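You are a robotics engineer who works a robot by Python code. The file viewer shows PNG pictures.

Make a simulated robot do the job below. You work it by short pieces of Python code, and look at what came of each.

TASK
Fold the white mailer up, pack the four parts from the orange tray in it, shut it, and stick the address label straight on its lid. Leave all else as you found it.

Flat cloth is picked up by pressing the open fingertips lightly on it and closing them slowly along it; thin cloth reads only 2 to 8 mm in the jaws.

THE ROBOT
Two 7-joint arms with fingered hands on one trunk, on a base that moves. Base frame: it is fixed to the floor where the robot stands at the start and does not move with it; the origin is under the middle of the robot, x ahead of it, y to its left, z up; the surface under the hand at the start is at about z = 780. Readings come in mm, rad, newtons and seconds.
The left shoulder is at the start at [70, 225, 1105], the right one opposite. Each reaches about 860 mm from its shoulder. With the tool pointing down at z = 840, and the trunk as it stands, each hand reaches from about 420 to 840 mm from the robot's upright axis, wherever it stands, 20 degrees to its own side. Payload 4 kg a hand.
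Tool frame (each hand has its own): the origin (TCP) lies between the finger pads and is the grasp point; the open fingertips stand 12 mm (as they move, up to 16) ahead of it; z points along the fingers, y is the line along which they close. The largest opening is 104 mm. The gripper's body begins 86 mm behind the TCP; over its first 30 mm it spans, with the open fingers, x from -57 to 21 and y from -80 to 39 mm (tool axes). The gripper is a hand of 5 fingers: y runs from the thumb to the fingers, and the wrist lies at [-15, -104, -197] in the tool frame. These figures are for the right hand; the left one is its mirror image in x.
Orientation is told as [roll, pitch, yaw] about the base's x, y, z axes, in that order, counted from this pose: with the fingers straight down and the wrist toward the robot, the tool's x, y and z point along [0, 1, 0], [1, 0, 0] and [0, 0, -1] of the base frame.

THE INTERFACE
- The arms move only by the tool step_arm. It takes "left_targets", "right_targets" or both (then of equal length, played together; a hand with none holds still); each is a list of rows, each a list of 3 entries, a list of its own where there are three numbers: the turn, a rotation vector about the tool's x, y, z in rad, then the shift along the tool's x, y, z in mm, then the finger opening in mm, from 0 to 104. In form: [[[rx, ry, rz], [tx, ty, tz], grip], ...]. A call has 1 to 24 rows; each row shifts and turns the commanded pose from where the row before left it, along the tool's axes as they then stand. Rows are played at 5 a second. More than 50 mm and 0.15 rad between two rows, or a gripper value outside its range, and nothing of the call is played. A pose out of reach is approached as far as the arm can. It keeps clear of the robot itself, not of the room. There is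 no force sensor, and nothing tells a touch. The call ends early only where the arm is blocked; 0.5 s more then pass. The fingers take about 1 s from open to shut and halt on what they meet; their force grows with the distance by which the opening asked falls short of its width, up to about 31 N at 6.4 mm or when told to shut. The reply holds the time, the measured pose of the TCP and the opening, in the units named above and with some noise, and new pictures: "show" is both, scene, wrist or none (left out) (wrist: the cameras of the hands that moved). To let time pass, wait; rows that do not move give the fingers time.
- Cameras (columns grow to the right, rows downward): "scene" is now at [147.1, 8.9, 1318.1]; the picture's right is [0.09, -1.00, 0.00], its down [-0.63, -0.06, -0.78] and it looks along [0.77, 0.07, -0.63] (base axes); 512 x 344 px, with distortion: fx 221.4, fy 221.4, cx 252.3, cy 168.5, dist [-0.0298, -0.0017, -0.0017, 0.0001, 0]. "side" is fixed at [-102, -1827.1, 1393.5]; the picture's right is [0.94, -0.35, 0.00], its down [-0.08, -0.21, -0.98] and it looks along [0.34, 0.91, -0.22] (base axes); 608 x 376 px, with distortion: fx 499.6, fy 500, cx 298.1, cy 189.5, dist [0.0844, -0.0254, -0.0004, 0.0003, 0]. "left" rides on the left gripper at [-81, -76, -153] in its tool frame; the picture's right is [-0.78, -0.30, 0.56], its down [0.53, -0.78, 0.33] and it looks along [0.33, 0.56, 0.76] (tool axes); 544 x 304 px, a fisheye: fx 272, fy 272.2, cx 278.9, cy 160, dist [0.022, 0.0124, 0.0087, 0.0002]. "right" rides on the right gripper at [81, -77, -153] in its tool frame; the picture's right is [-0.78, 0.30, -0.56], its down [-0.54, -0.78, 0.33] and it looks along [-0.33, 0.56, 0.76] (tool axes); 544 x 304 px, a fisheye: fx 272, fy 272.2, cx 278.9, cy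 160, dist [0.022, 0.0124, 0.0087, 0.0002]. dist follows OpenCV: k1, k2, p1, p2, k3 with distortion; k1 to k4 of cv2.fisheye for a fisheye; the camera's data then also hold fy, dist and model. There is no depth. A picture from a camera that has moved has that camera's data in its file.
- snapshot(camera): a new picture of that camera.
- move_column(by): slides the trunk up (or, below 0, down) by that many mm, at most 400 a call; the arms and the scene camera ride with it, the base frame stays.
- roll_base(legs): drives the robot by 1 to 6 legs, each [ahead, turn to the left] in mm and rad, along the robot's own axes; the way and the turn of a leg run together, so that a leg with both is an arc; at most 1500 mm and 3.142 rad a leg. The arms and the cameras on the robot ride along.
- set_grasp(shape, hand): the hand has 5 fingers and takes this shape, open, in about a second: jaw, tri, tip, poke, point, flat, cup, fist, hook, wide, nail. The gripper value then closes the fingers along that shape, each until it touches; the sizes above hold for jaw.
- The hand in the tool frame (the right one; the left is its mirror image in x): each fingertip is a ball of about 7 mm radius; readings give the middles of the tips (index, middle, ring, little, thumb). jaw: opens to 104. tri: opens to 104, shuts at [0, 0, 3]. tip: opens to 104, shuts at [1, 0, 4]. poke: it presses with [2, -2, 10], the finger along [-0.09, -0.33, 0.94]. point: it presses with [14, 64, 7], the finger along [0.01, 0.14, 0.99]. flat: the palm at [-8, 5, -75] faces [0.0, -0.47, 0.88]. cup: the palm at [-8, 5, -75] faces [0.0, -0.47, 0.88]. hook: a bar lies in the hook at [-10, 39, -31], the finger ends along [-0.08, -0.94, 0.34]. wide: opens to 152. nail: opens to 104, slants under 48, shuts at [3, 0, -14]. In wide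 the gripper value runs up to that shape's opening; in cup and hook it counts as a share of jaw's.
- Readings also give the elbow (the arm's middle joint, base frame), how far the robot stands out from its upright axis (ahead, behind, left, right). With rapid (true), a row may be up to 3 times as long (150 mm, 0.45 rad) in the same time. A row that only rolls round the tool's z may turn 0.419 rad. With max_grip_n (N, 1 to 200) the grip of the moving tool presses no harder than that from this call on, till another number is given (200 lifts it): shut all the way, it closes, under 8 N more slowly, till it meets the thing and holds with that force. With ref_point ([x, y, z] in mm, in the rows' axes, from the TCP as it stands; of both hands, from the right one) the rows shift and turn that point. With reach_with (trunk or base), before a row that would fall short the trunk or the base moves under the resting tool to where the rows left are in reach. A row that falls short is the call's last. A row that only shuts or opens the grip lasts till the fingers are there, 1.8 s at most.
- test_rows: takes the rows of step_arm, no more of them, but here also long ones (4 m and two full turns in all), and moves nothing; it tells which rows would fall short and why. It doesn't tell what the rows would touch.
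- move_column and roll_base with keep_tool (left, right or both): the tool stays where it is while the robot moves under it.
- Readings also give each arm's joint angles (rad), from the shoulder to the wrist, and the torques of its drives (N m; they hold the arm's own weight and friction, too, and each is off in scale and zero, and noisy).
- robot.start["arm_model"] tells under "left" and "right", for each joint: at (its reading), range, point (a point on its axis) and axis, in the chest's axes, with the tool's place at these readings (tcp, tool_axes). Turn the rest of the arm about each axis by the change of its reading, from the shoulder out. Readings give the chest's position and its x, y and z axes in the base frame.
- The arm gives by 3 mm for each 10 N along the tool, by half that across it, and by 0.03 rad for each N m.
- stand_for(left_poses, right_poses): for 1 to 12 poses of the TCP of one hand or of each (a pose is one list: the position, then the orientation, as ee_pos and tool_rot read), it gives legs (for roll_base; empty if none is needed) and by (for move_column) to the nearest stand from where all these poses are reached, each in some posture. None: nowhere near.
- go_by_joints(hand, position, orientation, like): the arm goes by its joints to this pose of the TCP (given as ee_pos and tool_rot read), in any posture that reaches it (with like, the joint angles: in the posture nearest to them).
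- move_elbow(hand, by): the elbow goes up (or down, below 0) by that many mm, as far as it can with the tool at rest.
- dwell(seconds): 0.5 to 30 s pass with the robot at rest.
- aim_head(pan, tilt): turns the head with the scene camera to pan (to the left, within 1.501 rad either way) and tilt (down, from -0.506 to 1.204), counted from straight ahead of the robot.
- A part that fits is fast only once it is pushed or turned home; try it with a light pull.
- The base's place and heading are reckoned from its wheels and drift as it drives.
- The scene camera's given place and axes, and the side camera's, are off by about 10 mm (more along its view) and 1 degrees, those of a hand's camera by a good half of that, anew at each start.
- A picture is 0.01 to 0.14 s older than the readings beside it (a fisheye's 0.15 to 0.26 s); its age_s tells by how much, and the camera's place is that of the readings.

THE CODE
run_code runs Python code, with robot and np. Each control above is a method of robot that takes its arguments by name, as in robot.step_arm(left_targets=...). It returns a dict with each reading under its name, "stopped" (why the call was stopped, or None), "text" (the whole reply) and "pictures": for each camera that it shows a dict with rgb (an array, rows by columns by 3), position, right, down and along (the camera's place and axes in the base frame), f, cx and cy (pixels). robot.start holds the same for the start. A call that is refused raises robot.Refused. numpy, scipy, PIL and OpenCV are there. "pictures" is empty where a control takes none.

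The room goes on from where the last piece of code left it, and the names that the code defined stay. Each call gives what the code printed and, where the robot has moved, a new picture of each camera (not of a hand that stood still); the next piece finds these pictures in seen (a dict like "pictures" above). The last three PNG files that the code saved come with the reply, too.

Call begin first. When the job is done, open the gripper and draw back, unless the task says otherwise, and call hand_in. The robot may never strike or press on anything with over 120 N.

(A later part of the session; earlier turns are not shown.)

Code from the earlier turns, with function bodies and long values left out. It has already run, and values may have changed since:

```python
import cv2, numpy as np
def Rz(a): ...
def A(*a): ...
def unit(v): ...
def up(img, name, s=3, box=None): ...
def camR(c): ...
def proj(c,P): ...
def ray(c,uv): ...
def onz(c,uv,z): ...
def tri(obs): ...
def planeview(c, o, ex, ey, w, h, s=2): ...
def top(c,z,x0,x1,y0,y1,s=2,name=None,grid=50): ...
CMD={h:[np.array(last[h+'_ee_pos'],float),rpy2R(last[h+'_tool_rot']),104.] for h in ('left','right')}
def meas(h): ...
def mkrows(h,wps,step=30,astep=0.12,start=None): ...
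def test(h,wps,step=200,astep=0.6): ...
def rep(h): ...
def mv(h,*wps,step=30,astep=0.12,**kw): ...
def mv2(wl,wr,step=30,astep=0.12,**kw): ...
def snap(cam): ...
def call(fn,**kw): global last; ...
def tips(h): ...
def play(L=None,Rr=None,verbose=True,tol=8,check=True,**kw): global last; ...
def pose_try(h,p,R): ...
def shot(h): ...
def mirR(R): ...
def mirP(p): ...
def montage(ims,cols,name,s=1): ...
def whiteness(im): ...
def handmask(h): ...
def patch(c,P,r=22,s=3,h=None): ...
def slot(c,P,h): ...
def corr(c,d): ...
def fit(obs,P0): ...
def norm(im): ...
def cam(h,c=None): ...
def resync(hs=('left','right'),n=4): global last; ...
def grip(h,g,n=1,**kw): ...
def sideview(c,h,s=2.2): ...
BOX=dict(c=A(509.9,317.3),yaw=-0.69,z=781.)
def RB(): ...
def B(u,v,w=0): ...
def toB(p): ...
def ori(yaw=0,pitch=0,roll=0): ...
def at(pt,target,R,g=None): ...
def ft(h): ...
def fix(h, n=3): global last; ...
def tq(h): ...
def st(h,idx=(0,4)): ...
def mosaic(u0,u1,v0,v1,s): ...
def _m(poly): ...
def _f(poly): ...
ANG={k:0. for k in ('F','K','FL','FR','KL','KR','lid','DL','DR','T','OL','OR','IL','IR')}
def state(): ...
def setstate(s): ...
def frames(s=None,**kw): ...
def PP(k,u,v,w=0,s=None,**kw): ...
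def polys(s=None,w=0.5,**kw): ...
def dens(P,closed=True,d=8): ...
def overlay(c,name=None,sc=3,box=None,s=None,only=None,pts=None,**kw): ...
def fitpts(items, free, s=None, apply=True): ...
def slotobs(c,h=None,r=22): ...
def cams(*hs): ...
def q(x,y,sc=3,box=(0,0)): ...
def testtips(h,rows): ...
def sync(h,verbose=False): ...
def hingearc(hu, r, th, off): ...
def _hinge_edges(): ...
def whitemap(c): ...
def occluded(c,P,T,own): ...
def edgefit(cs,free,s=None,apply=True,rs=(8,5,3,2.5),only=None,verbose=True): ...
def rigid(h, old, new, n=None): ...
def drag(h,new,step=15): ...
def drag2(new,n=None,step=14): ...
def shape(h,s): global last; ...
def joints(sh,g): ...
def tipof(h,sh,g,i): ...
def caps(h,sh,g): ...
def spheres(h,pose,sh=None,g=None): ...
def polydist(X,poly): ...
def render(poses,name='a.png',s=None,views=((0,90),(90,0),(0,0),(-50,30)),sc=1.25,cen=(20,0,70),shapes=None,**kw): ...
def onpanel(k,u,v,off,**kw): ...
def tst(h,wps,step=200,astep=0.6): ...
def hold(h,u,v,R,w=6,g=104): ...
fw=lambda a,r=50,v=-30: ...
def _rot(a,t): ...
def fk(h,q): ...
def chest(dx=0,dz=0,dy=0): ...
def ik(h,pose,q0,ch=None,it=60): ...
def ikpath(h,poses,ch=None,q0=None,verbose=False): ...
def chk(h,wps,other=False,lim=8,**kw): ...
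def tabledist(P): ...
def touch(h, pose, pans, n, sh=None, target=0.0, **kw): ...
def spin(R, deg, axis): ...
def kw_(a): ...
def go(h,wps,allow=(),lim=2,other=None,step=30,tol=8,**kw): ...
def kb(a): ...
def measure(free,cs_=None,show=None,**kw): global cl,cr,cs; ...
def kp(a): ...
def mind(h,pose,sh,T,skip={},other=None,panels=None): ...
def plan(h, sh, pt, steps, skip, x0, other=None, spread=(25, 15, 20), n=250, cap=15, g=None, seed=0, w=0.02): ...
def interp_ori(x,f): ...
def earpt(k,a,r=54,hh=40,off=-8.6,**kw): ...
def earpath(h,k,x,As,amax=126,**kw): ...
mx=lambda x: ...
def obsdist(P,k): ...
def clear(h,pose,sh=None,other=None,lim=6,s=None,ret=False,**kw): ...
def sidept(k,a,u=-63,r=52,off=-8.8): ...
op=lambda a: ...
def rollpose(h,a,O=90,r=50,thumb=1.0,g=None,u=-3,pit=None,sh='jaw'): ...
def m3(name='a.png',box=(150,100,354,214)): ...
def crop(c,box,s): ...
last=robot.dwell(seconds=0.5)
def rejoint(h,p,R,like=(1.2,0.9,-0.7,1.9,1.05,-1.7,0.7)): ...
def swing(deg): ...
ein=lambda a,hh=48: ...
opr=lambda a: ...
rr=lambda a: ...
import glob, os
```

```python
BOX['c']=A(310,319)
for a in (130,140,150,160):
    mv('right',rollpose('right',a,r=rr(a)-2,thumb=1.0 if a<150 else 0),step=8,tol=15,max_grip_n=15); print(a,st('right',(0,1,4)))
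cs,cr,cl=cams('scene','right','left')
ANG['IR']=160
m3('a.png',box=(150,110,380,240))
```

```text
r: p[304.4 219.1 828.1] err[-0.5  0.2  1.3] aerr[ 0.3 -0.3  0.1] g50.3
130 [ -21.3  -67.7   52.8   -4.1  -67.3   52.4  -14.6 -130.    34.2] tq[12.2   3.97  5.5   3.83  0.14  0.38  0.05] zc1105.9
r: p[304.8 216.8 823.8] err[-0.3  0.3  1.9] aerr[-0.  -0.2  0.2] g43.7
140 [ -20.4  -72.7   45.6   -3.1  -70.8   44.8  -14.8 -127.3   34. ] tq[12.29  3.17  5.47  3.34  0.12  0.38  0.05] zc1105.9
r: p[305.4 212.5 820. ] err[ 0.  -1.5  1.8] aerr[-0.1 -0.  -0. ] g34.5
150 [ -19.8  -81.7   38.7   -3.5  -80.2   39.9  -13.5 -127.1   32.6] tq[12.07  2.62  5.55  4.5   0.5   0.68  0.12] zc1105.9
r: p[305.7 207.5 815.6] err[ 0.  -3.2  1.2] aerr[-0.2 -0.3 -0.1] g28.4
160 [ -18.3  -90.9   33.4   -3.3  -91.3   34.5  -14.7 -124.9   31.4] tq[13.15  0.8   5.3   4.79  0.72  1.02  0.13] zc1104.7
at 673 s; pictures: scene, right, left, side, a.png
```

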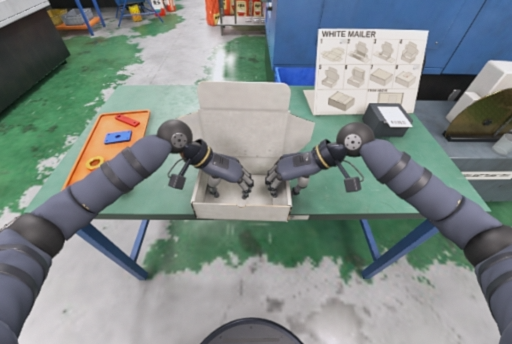

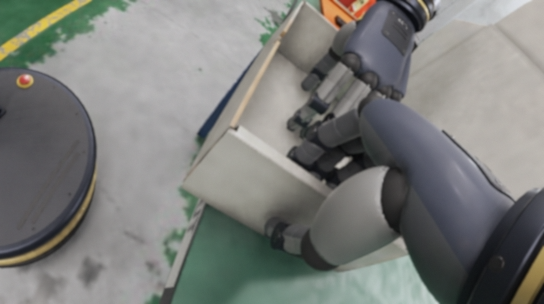

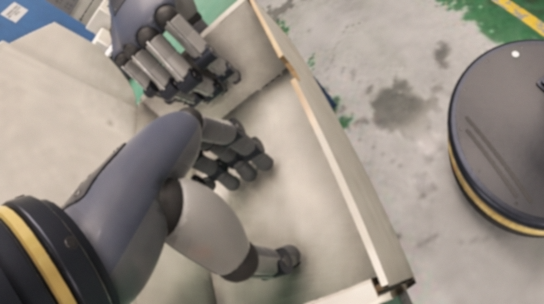

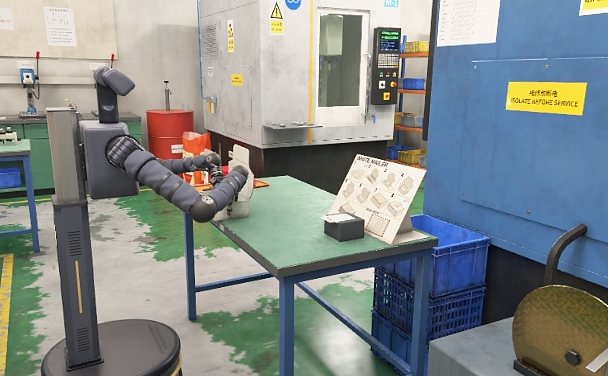

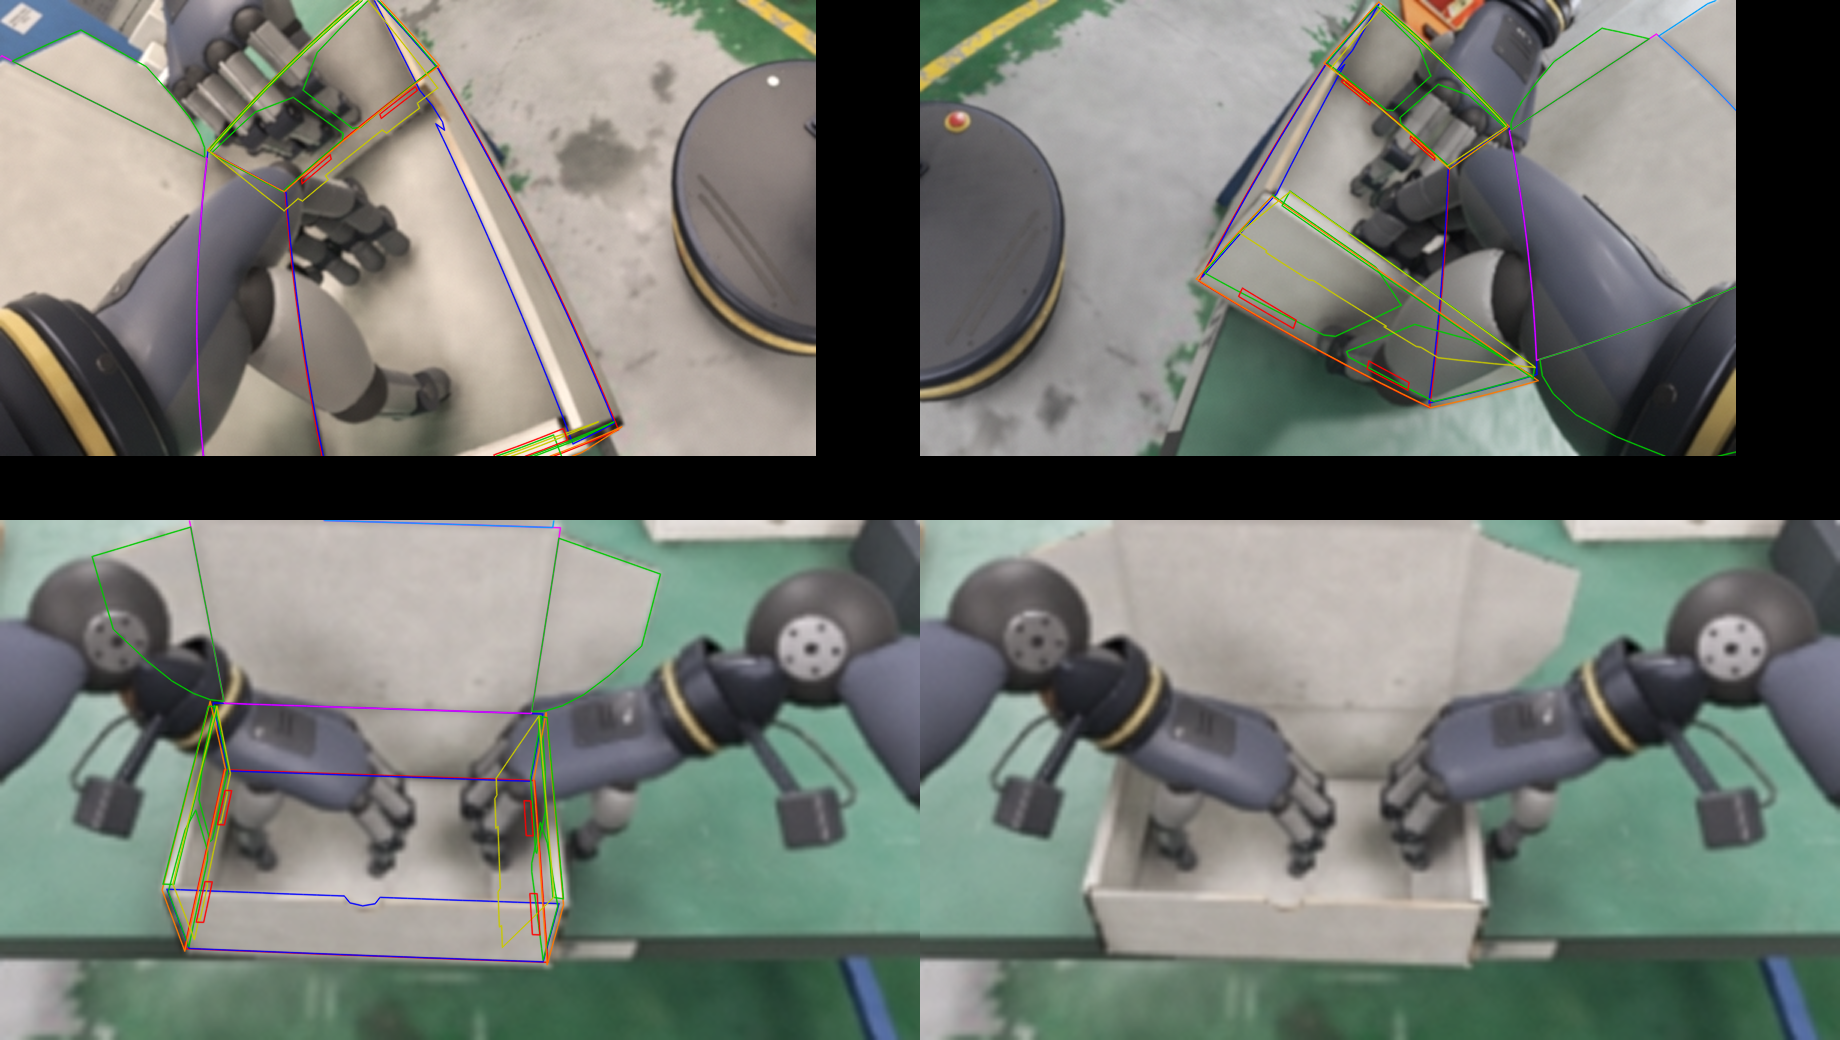

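```python
R=ori(90,-5)
mv('right',(B(-14,-110,34),R,20),step=5,tol=15,max_grip_n=15); print(st('right',(0,1,4)))
mv('right',(B(-14,-113,35),R,0),step=5,tol=15,max_grip_n=200); print(st('right',(0,1,4)))
grip('right',0,3,tol=15); print(rep('right'),st('right',(0,1,4)))
cs,cr,cl=cams('scene','right','left')
ANG['IR']=180
m3('a.png',box=(150,110,380,240))
```

```text
r: p[306.3 207.7 814.7] err[ 0.4 -0.5 -0.3] aerr[ 0.2 -0.4  0. ] g21.4
[ -18.9  -92.2   31.6   -2.7  -92.2   30.8  -14.1 -126.3   30.5] tq[15.47  1.72  7.47  4.54  0.61  1.17  0.07] zc1105.4
r: p[307.3 204.5 816.7] err[ 1.1 -0.7  0.7] aerr[ 0.3 -0.5  0.3] g15.3
[ -18.2  -98.2   33.4   -2.2  -98.8   34.5  -14.7 -124.7   33. ] tq[16.89  3.11  9.01  4.83  0.71  1.24  0.16] zc1105.5
r: p[307.  203.9 816.2] err[ 0.8 -1.3  0.2] aerr[ 0.3 -0.5  0.3] g14.6 [ -20.8 -101.5   34.    -2.9 -100.    33.9  -13.8 -124.6   33.5] tq[16.29  1.59  8.78  5.34  1.05  1.63  0.22] zc1104.5
at 679 s; pictures: scene, right, side, a.png
```

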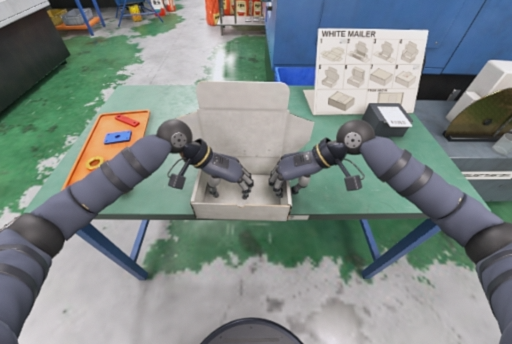

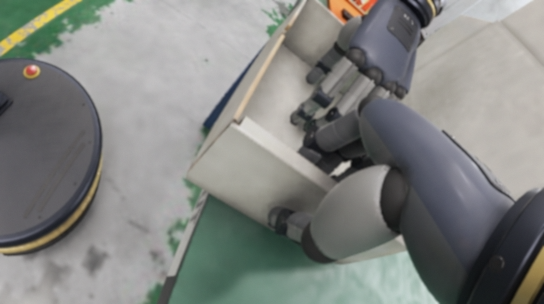

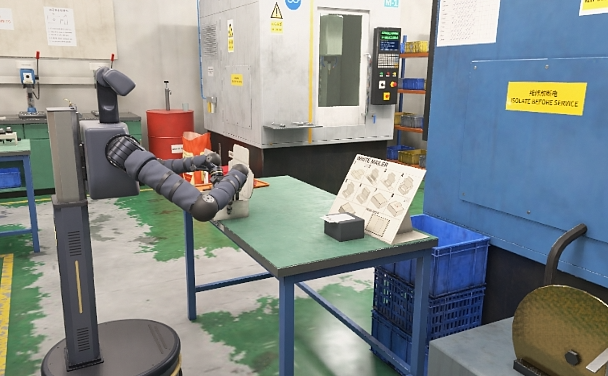

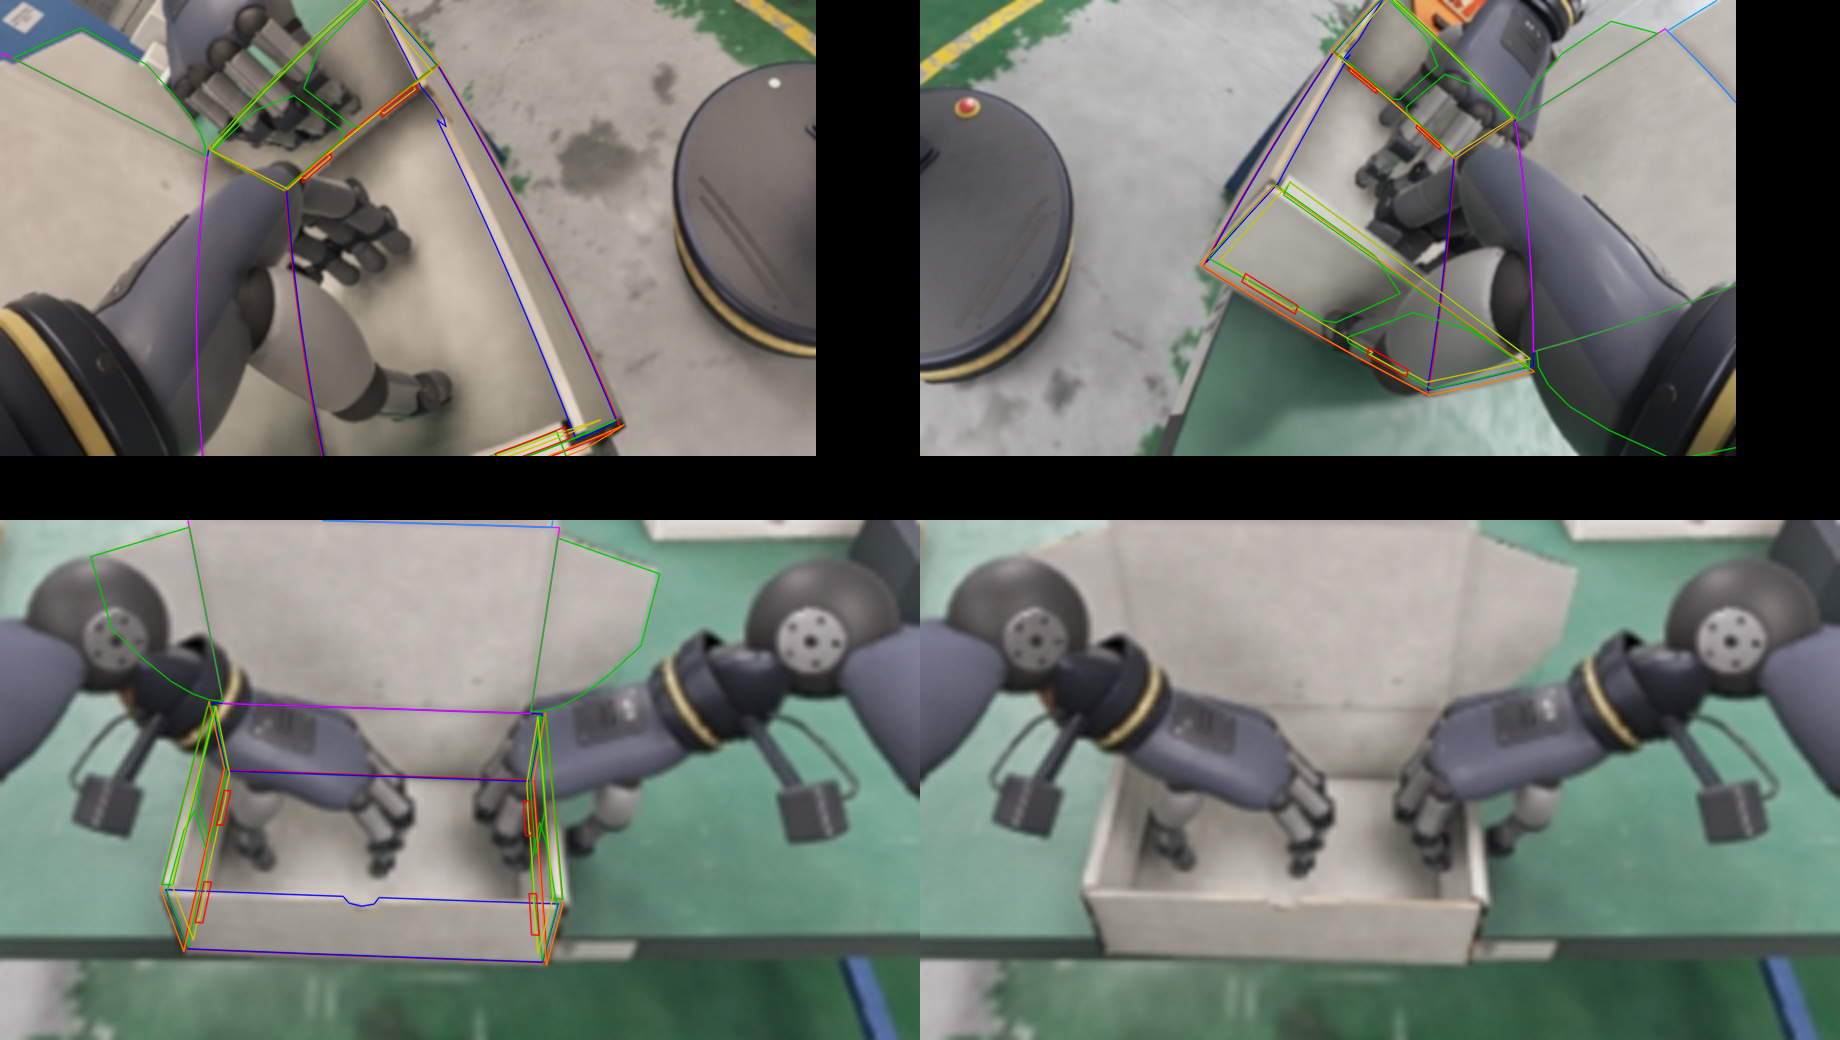

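```python
print(rep('right'))
robot.dwell(seconds=1.0)
for v,w in ((-115,35),(-115,34),(-116,33)):
    mv('right',(B(-14,v,w),R,0,3),tol=15); print(st('right',(0,1,2,4)))
cs,cr,cl=cams('scene','right','left')
montage([up(cl,'t.png',4,box=(130,0,330,150)),up(cs,'t.png',8,box=(240,150,340,225))],2,'a.png'); os.remove('t.png')
```

```text
r: p[307.  203.9 816.2] err[ 0.8 -1.3  0.2] aerr[ 0.3 -0.5  0.3] g14.6
r: p[306.8 202.9 817.1] err[ 0.5 -0.3  1.1] aerr[ 0.1 -0.3  0.4] g8.2
[ -20.5 -105.2   34.2   -2.9 -105.7   35.    13.  -104.7   38.2  -14.  -123.7   34.2] tq[17.03  0.66  8.58  5.26  1.09  1.69  0.19] zc1104.5
r: p[306.8 202.8 816.6] err[ 0.5 -0.4  1.6] aerr[ 0.1 -0.3  0.4] g8.2
[ -20.5 -105.3   33.7   -2.9 -105.8   34.5   13.  -104.8   37.7  -14.  -123.8   33.7] tq[16.82  0.9   9.08  5.75  1.25  1.78  0.28] zc1104.4
r: p[305.9 201.4 816. ] err[-0.5 -0.8  2. ] aerr[ 0.1 -0.5  0.2] g8.2
[ -21.5 -106.6   33.    -3.9 -107.2   33.9   12.  -106.2   37.2  -15.  -125.1   33.1] tq[16.02  2.56  8.99  5.38  0.89  1.34  0.25] zc1104.6
at 683 s; pictures: scene, right, side, a.png
```

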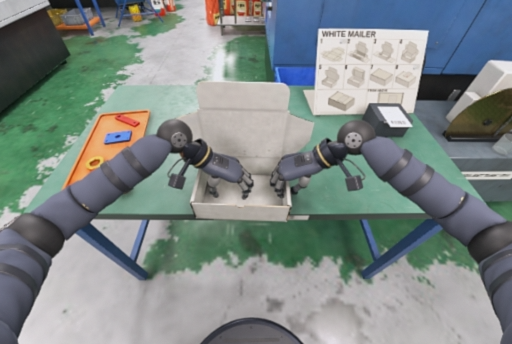

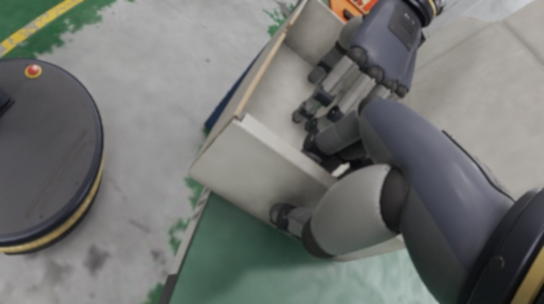

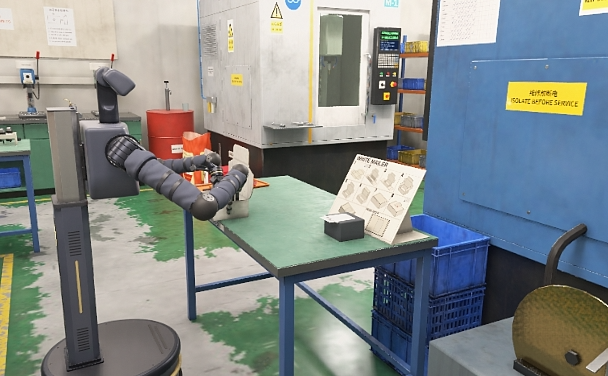

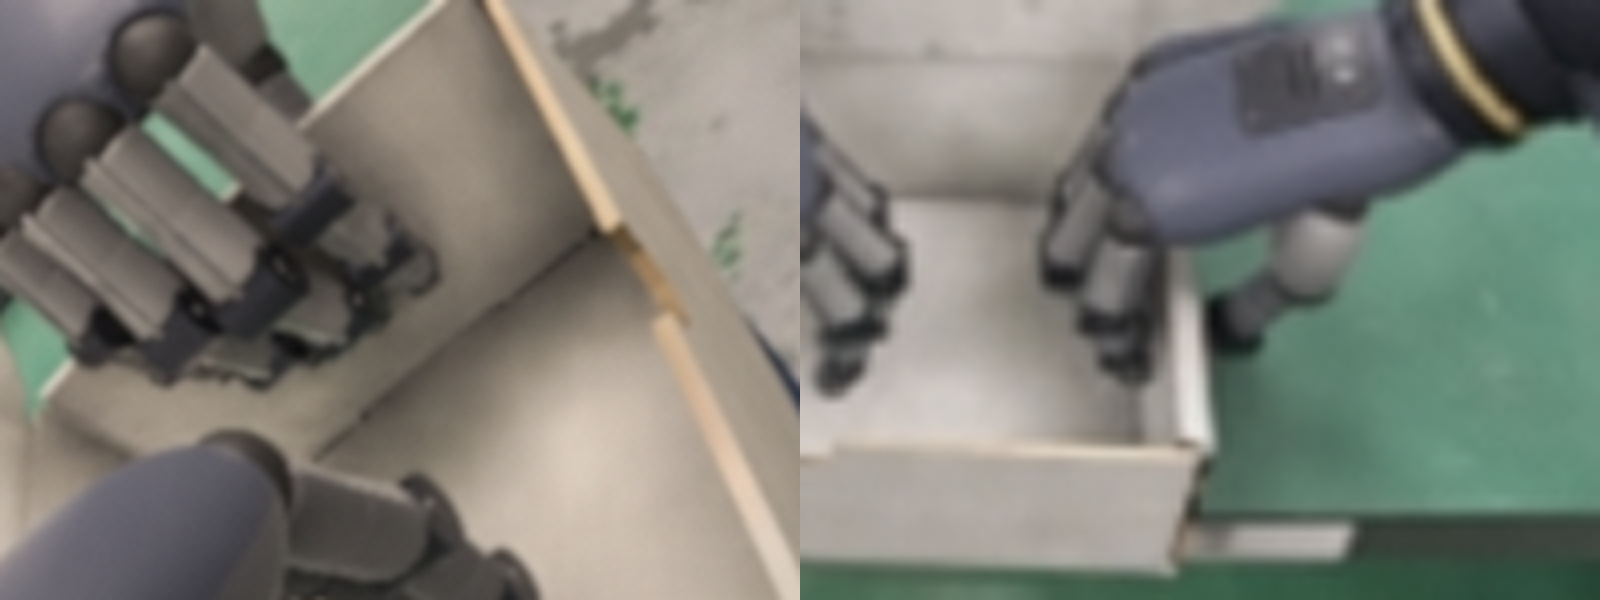

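```python
mv('right',(B(-14,-115,31),R,0,2),tol=15); print(st('right',(0,1,2,4)))
mv('right',(B(-14,-115,33),R,44,3),tol=15); print(st('right',(0,1,2,4)))
mv('right',(B(-14,-115,115),R,44),step=20)
cs,cr,cl=cams('scene','right','left')
montage([up(cl,'t.png',4,box=(130,0,330,150)),up(cs,'t.png',8,box=(240,150,340,225))],2,'a.png'); os.remove('t.png')
```

```text
r: p[305.6 201.8 815.6] err[-0.7 -1.4  3.6] aerr[ 0.3 -0.5  0.3] g8.3
[ -21.8 -106.2   32.7   -4.2 -106.7   33.6   11.7 -105.7   36.8  -15.3 -124.7   32.7] tq[14.64  1.77  6.94  4.72  0.8   1.09  0.25] zc1104.7
r: p[307.7 202.6 816. ] err[ 1.4 -0.6  2. ] aerr[ 0.2 -0.4  0. ] g41.1
[ -18.6  -86.8   33.9   -1.8  -86.1   33.9   14.4  -86.4   37.4  -13.  -145.2   28.7] tq[13.64  2.4   6.68  3.94  0.44  0.76  0.01] zc1104.6
r: p[306.8 203.8 898.5] err[0.5 0.6 2.5] aerr[ 0.3 -0.1 -0. ] g41.1
at 688 s; pictures: scene, right, side, a.png
```

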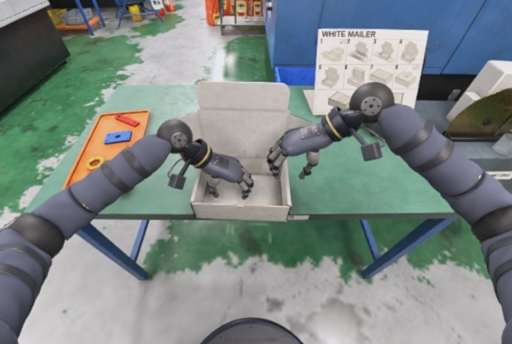

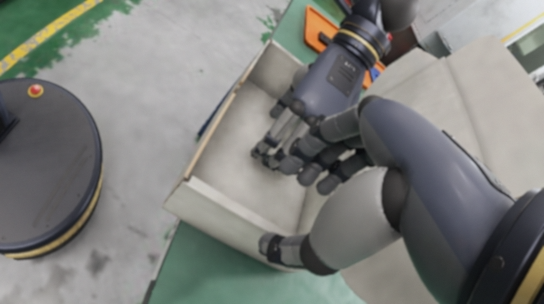

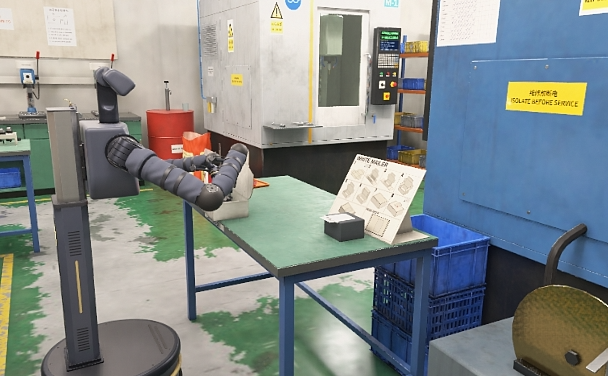

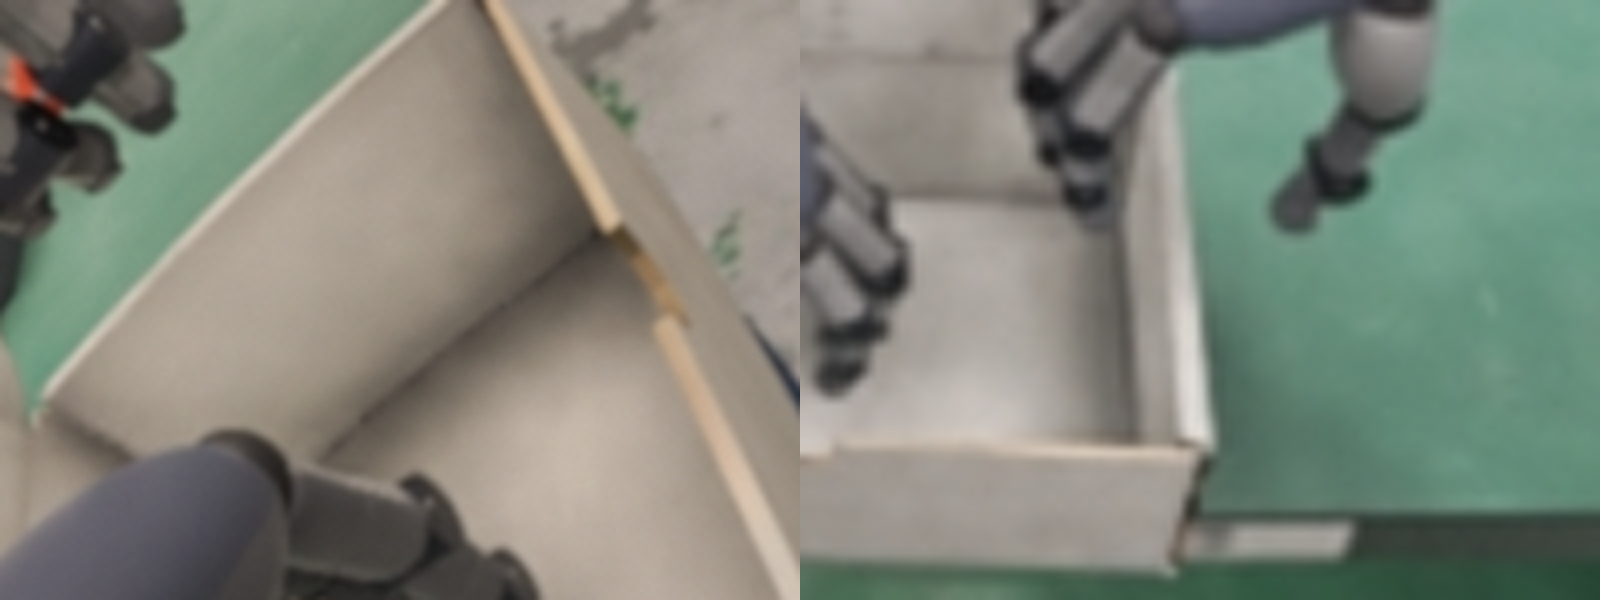

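```python
ANG.update(IR=180,OR=90,FR=90,F=89)
mv('left',(B(-8,42,100),),step=20)
RL=ori(-90,-5)
go('left',[(B(-14,115,110),RL,44)])
measure(['x','y','yaw','lid'])
m3('a.png',box=(150,60,380,240))
print(last['left_joint angles'],last['right_joint angles'])
```

```text
l: p[296.7 359.3 883.1] err[-1.6 -0.8  2.1] aerr[ 0.1 -0.  -0.1] g61.9
l: p[281.5 433.3 891. ] err[-4.3  1.   0. ] aerr[-0.1 -0.  -0.3] g41.6
x=309.9(0.2) y=318.7(0.4) yaw=5.4(0.1) lid=-3.2(0.2) n [67, 72, 106] med 0.77
[0.939, 0.757, -0.768, 1.763, 1.714, -1.452, -0.805] [0.981, 0.714, -0.85, 1.852, 1.62, -1.346, -0.581]
at 692 s; pictures: scene, left, side, a.png
```

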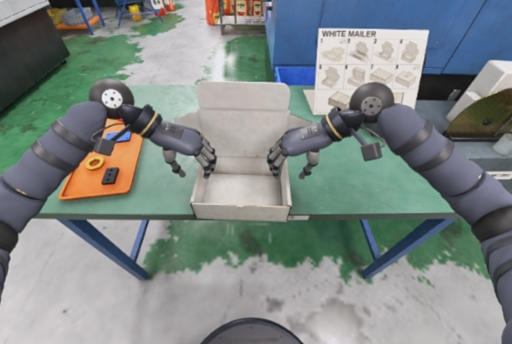

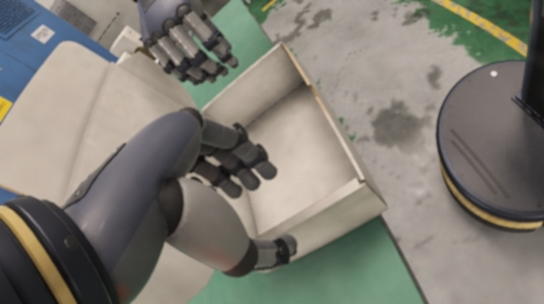

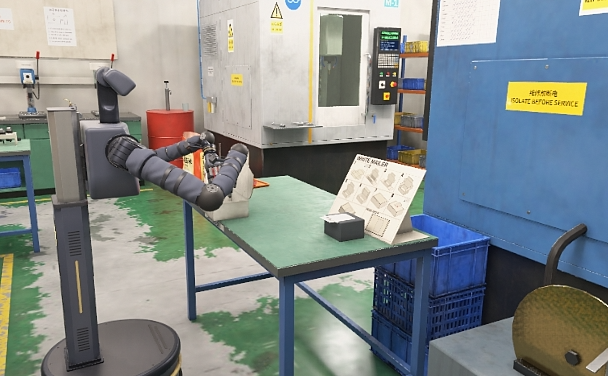

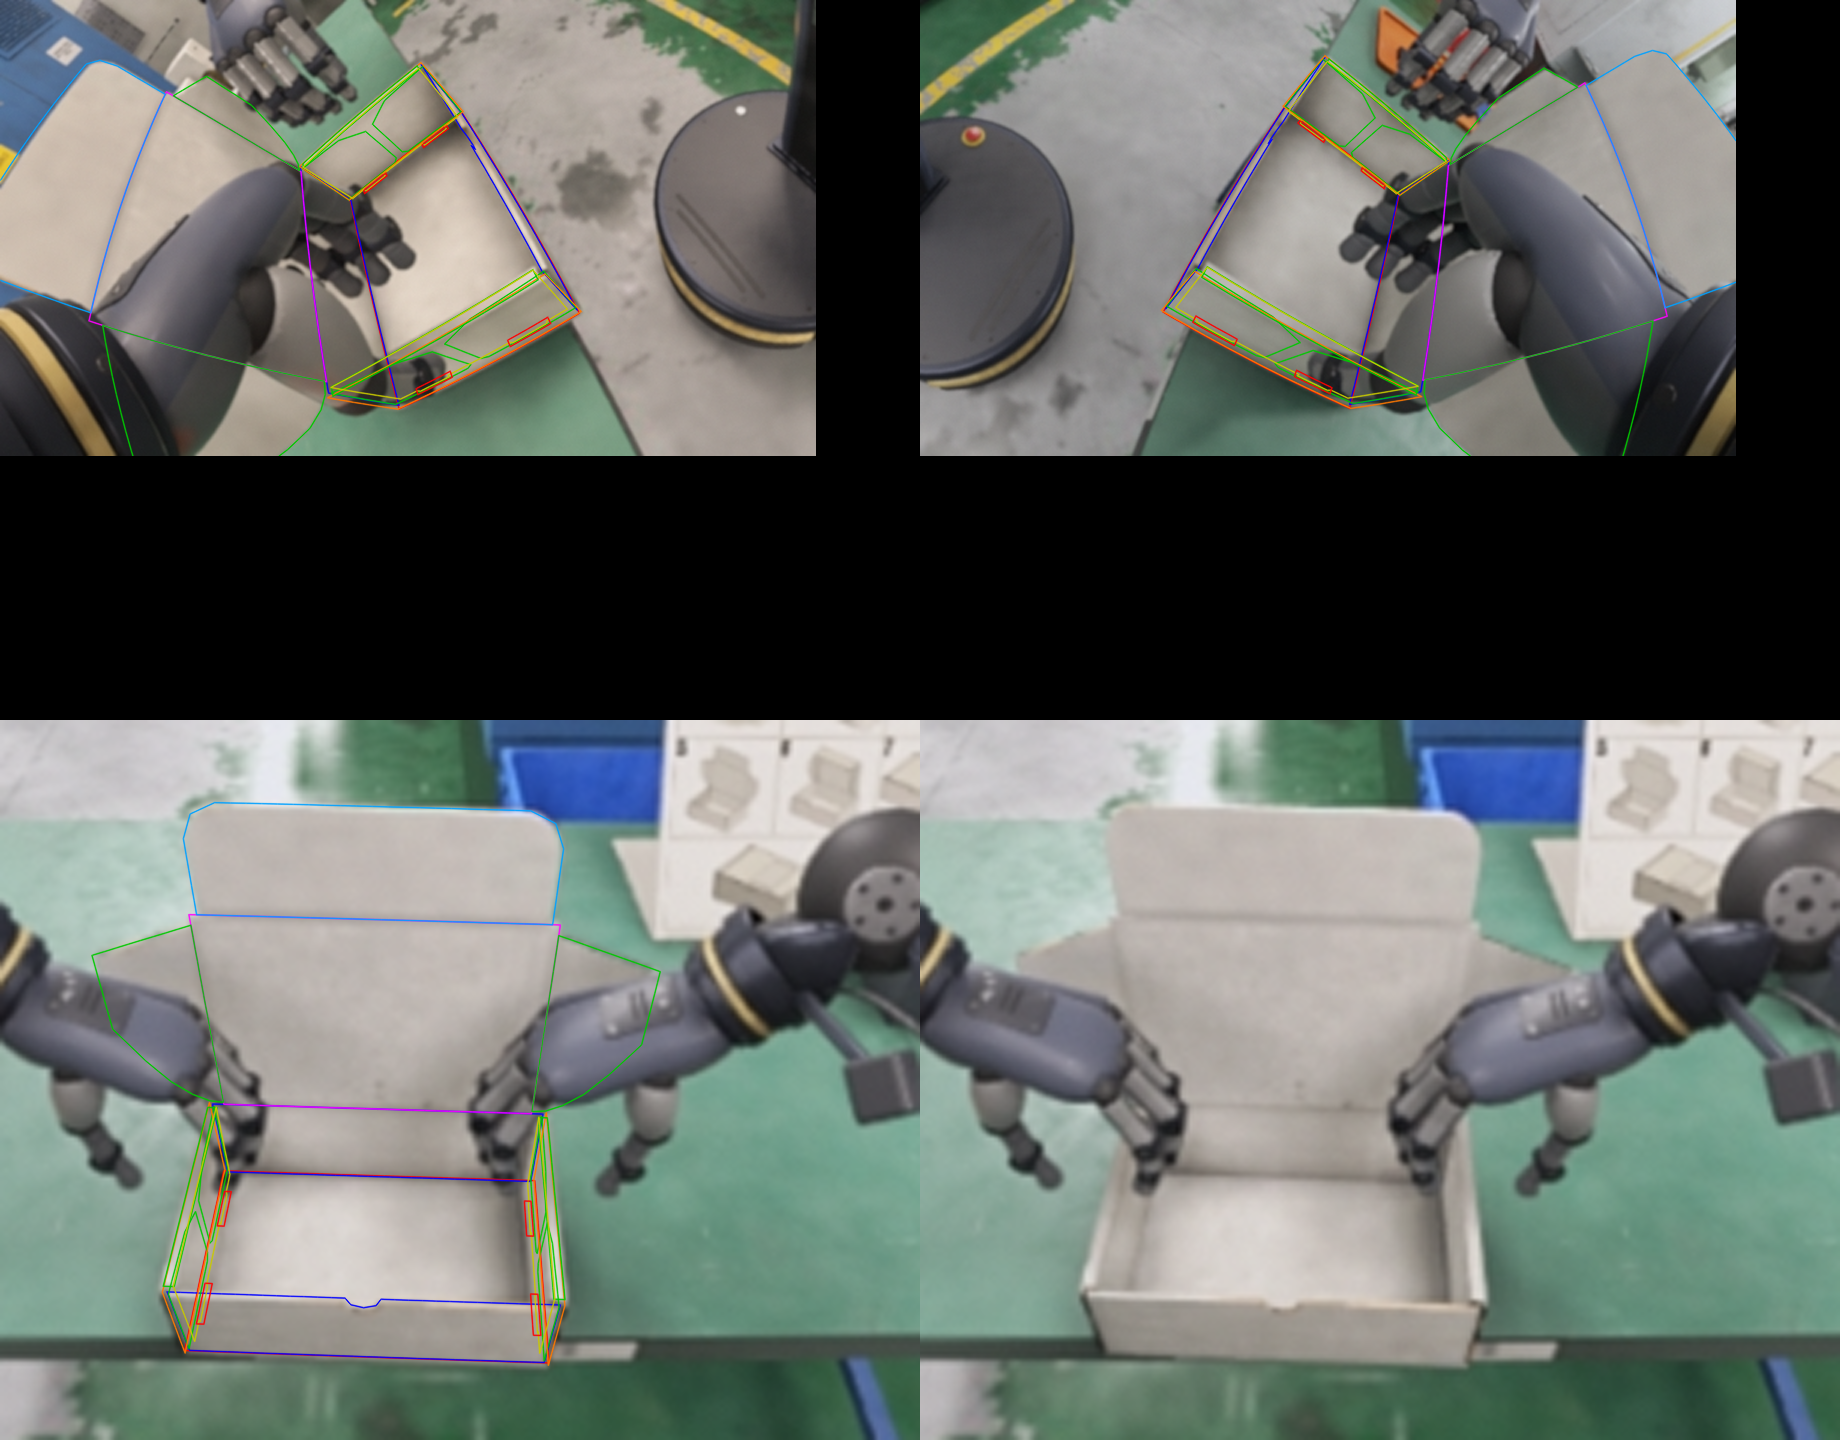

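```python
RL=ori(-90,-3); RR=ori(90,-3)
mv2([(B(-14,115,42),RL,40)],[(B(-14,-115,42),RR,40)],step=20)
mv2([(None,None,0,1)],[(None,None,0,1)],max_grip_n=8)
print(st('left',(0,1,4)),st('right',(0,1,4)))
old=(BOX['c'][0],BOX['c'][1],BOX['yaw']); c2=B(65,0,0); new=(c2[0],c2[1],7.0)
mv2([rigid('left',old,new,7)],[rigid('right',old,new,7)])
BOX['c']=c2[:2].copy(); BOX['yaw']=7.0
print(st('left',(0,1,4)),st('right',(0,1,4)))
mv2([(None,None,40,2)],[(None,None,40,2)],max_grip_n=15)
mv2([(B(-14,115,112),)],[(B(-14,-115,112),)],step=20)
measure(['x','y','yaw','lid'])
m3('a.png',box=(150,50,380,230))
```

```text
l: p[284.1 430.4 822.8] err[-1.1 -1.5 -0.2] aerr[0.1 0.2 0.1] g41.0 | r: p[307.5 203.9 823.3] err[0.8 1.  0.3] aerr[ 0.2  0.1 -0.2] g39.0
l: p[284.1 429.9 823.1] err[-1.1 -2.   0.1] aerr[-0.1  0.2 -0.2] g4.5 | r: p[307.4 204.2 823.7] err[0.7 1.3 0.7] aerr[-0.1 -0.1  0.3] g4.4
[-20.8 104.4  39.2  -4.1 103.5  38.2 -14.8 124.5  38.8] tq[14.9   5.4   7.1   2.39  0.19  0.17  0.1 ] zc1105.6 [ -18.9 -104.7   39.7   -1.8 -104.    39.5  -13.3 -124.2   39.3] tq[14.53  4.55  7.06  3.27  0.25  0.26  0.13] zc1105.6
l: p[345.6 435.8 824.2] err[-1.1 -1.5  1.2] aerr[ 0.1  0.2 -0.5] g5.2 | r: p[375.5 208.3 824.4] err[ 0.8 -0.7  1.4] aerr[-0.2 -0.   0.2] g4.5
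[-19.9 104.5  39.6  -4.2 104.1  39.2 -15.1 124.9  39.4] tq[17.    4.51  7.31  3.15  0.24  0.24  0.1 ] zc1105.6 [ -19.3 -107.4   39.6   -2.  -105.9   40.2  -13.5 -126.1   40. ] tq[16.85  3.24  6.79  3.37  0.13  0.35  0.11] zc1105.6
l: p[345.1 437.3 823.5] err[-1.6  0.   0.5] aerr[ 0.1  0.1 -0.3] g38.8 | r: p[375.3 207.8 824.2] err[ 0.6 -1.2  1.2] aerr[-0.1 -0.1 -0.1] g38.7
l: p[343.4 437.3 893.9] err[-3.3  0.   0.9] aerr[ 0.1  0.1 -0.3] g38.9 | r: p[375.3 209.5 895.6] err[0.6 0.5 2.6] aerr[-0.1 -0.1 -0.1] g39.2
x=373.9(0.1) y=325.4(0.4) yaw=6.8(0.1) lid=-3.0(0.1) n [57, 77, 106] med 0.5
at 701 s; pictures: scene, right, left, side, a.png
```

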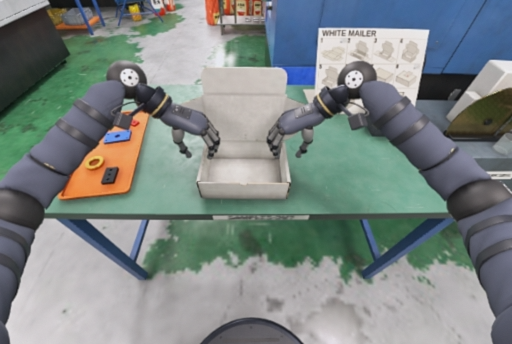

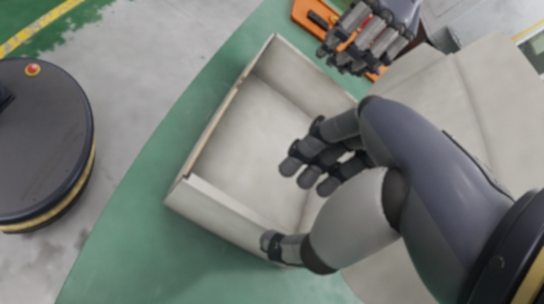

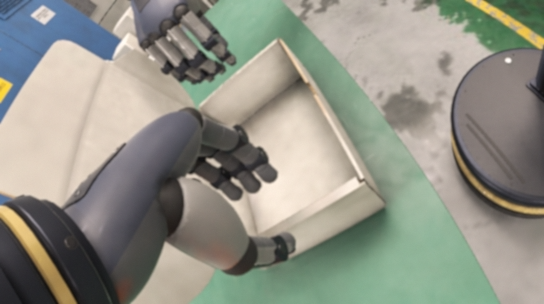

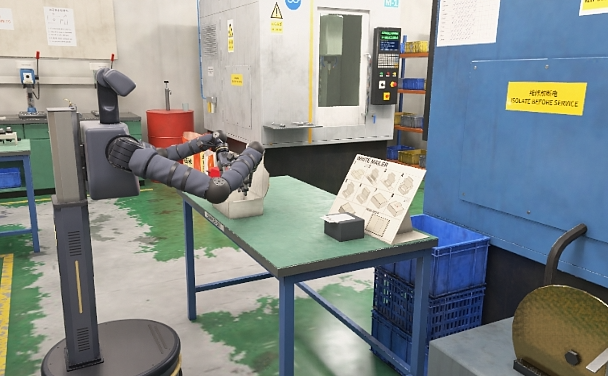

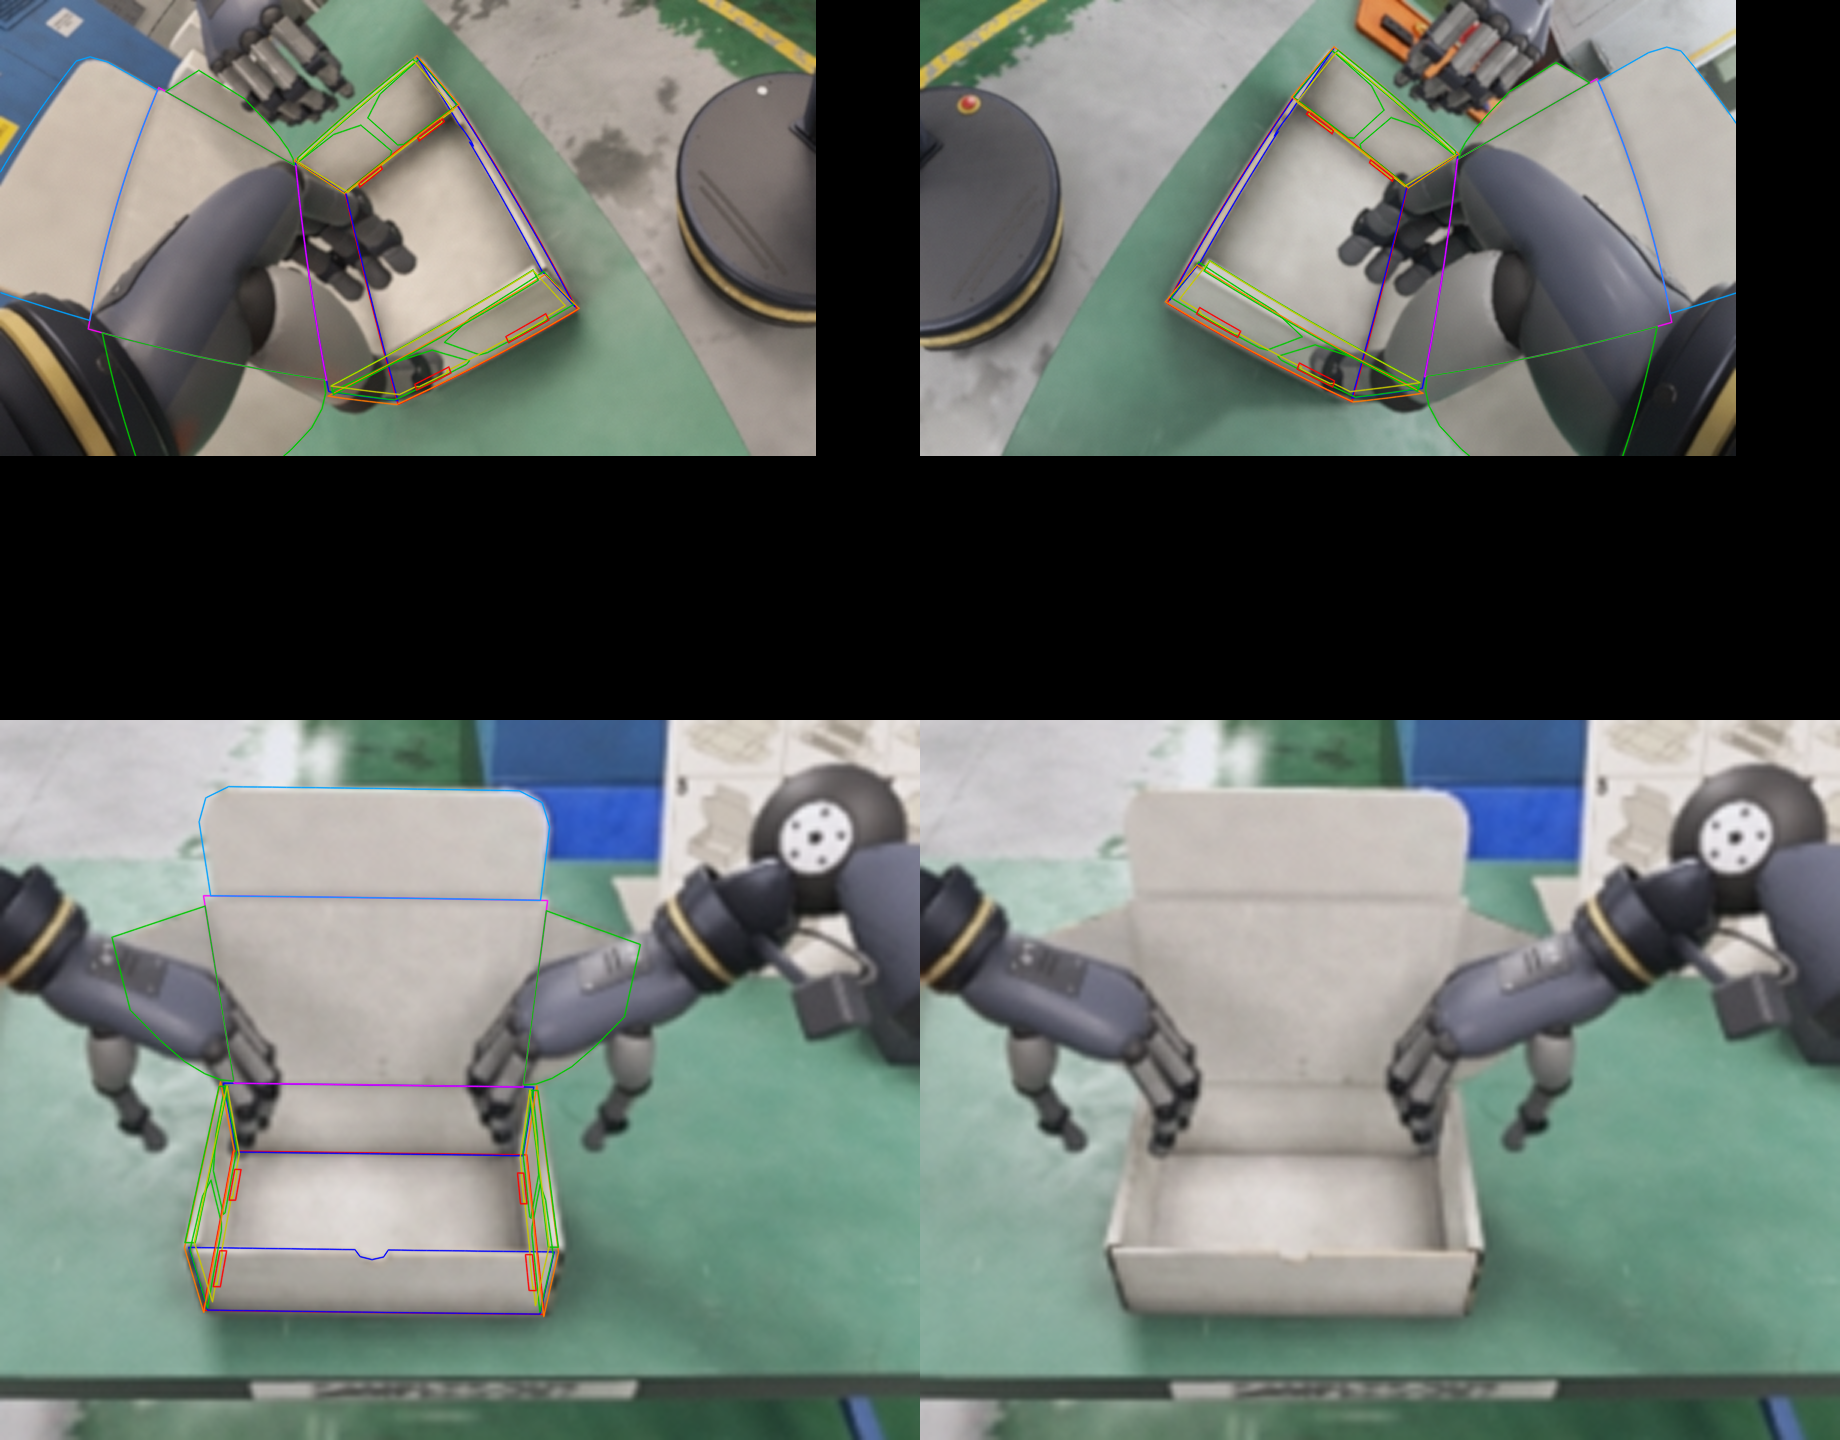

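```python
mv2([(B(-60,190,170),RL,60),(B(-130,260,170),ori(-30),60)],[(B(-60,-190,170),RR,60),(B(-150,-290,170),ori(60),60)],step=40)
call('move_column',by=170); sync('left'); sync('right')
print(rep('left'),rep('right'),last['left_joint angles'],last['right_joint angles'], last['left_elbow'],last['right_elbow'])
call('roll_base',legs=[[0,0.6],[200,0],[0,-0.6]]); sync('left'); sync('right')
print(last['robot x, y, heading'],rep('left'),rep('right'))
call('aim_head',pan=0.45,tilt=0.95)
cs,cr,cl=cams('scene','right','left')
up(cs,'a.png',3)
```

```text
l: p[212.6 567.3 950.1] err[-1.6 -0.9 -0.9] aerr[-0.1 -0.4  0.1] g58.7 | r: p[260.1  18.  952. ] err[ 1.  -1.7  1. ] aerr[-0.1 -0.   0.2] g59.1
l: p[ 213.7  567.1 1120.1] err[ 0.2 -1.  -0.6] aerr[-0.2 -0.2  0.2] g58.7 r: p[ 260.    18.7 1121.7] err[-0.7  0.4 -1.2] aerr[-0.1  0.1  0.3] g59.1 [0.827, 1.415, -0.613, 2.253, 1.466, -1.175, 0.262] [0.843, 1.417, -0.62, 2.183, 1.815, -1.201, -0.325] [-128.1, 787.9, 1243.7] [20.5, -298.5, 1243.9]
[-34.3, 364.0, 0.142] l: p[ 357.4  706.  1120.1] err[ 0.1 -0.1 -0.5] aerr[-0.1  0.1 -0. ] g58.7 r: p[ 407.5  158.  1123.9] err[-0.   1.8  1. ] aerr[-0.1  0.1  0. ] g59.1
at 713 s; pictures: scene, right, left, side, a.png
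```

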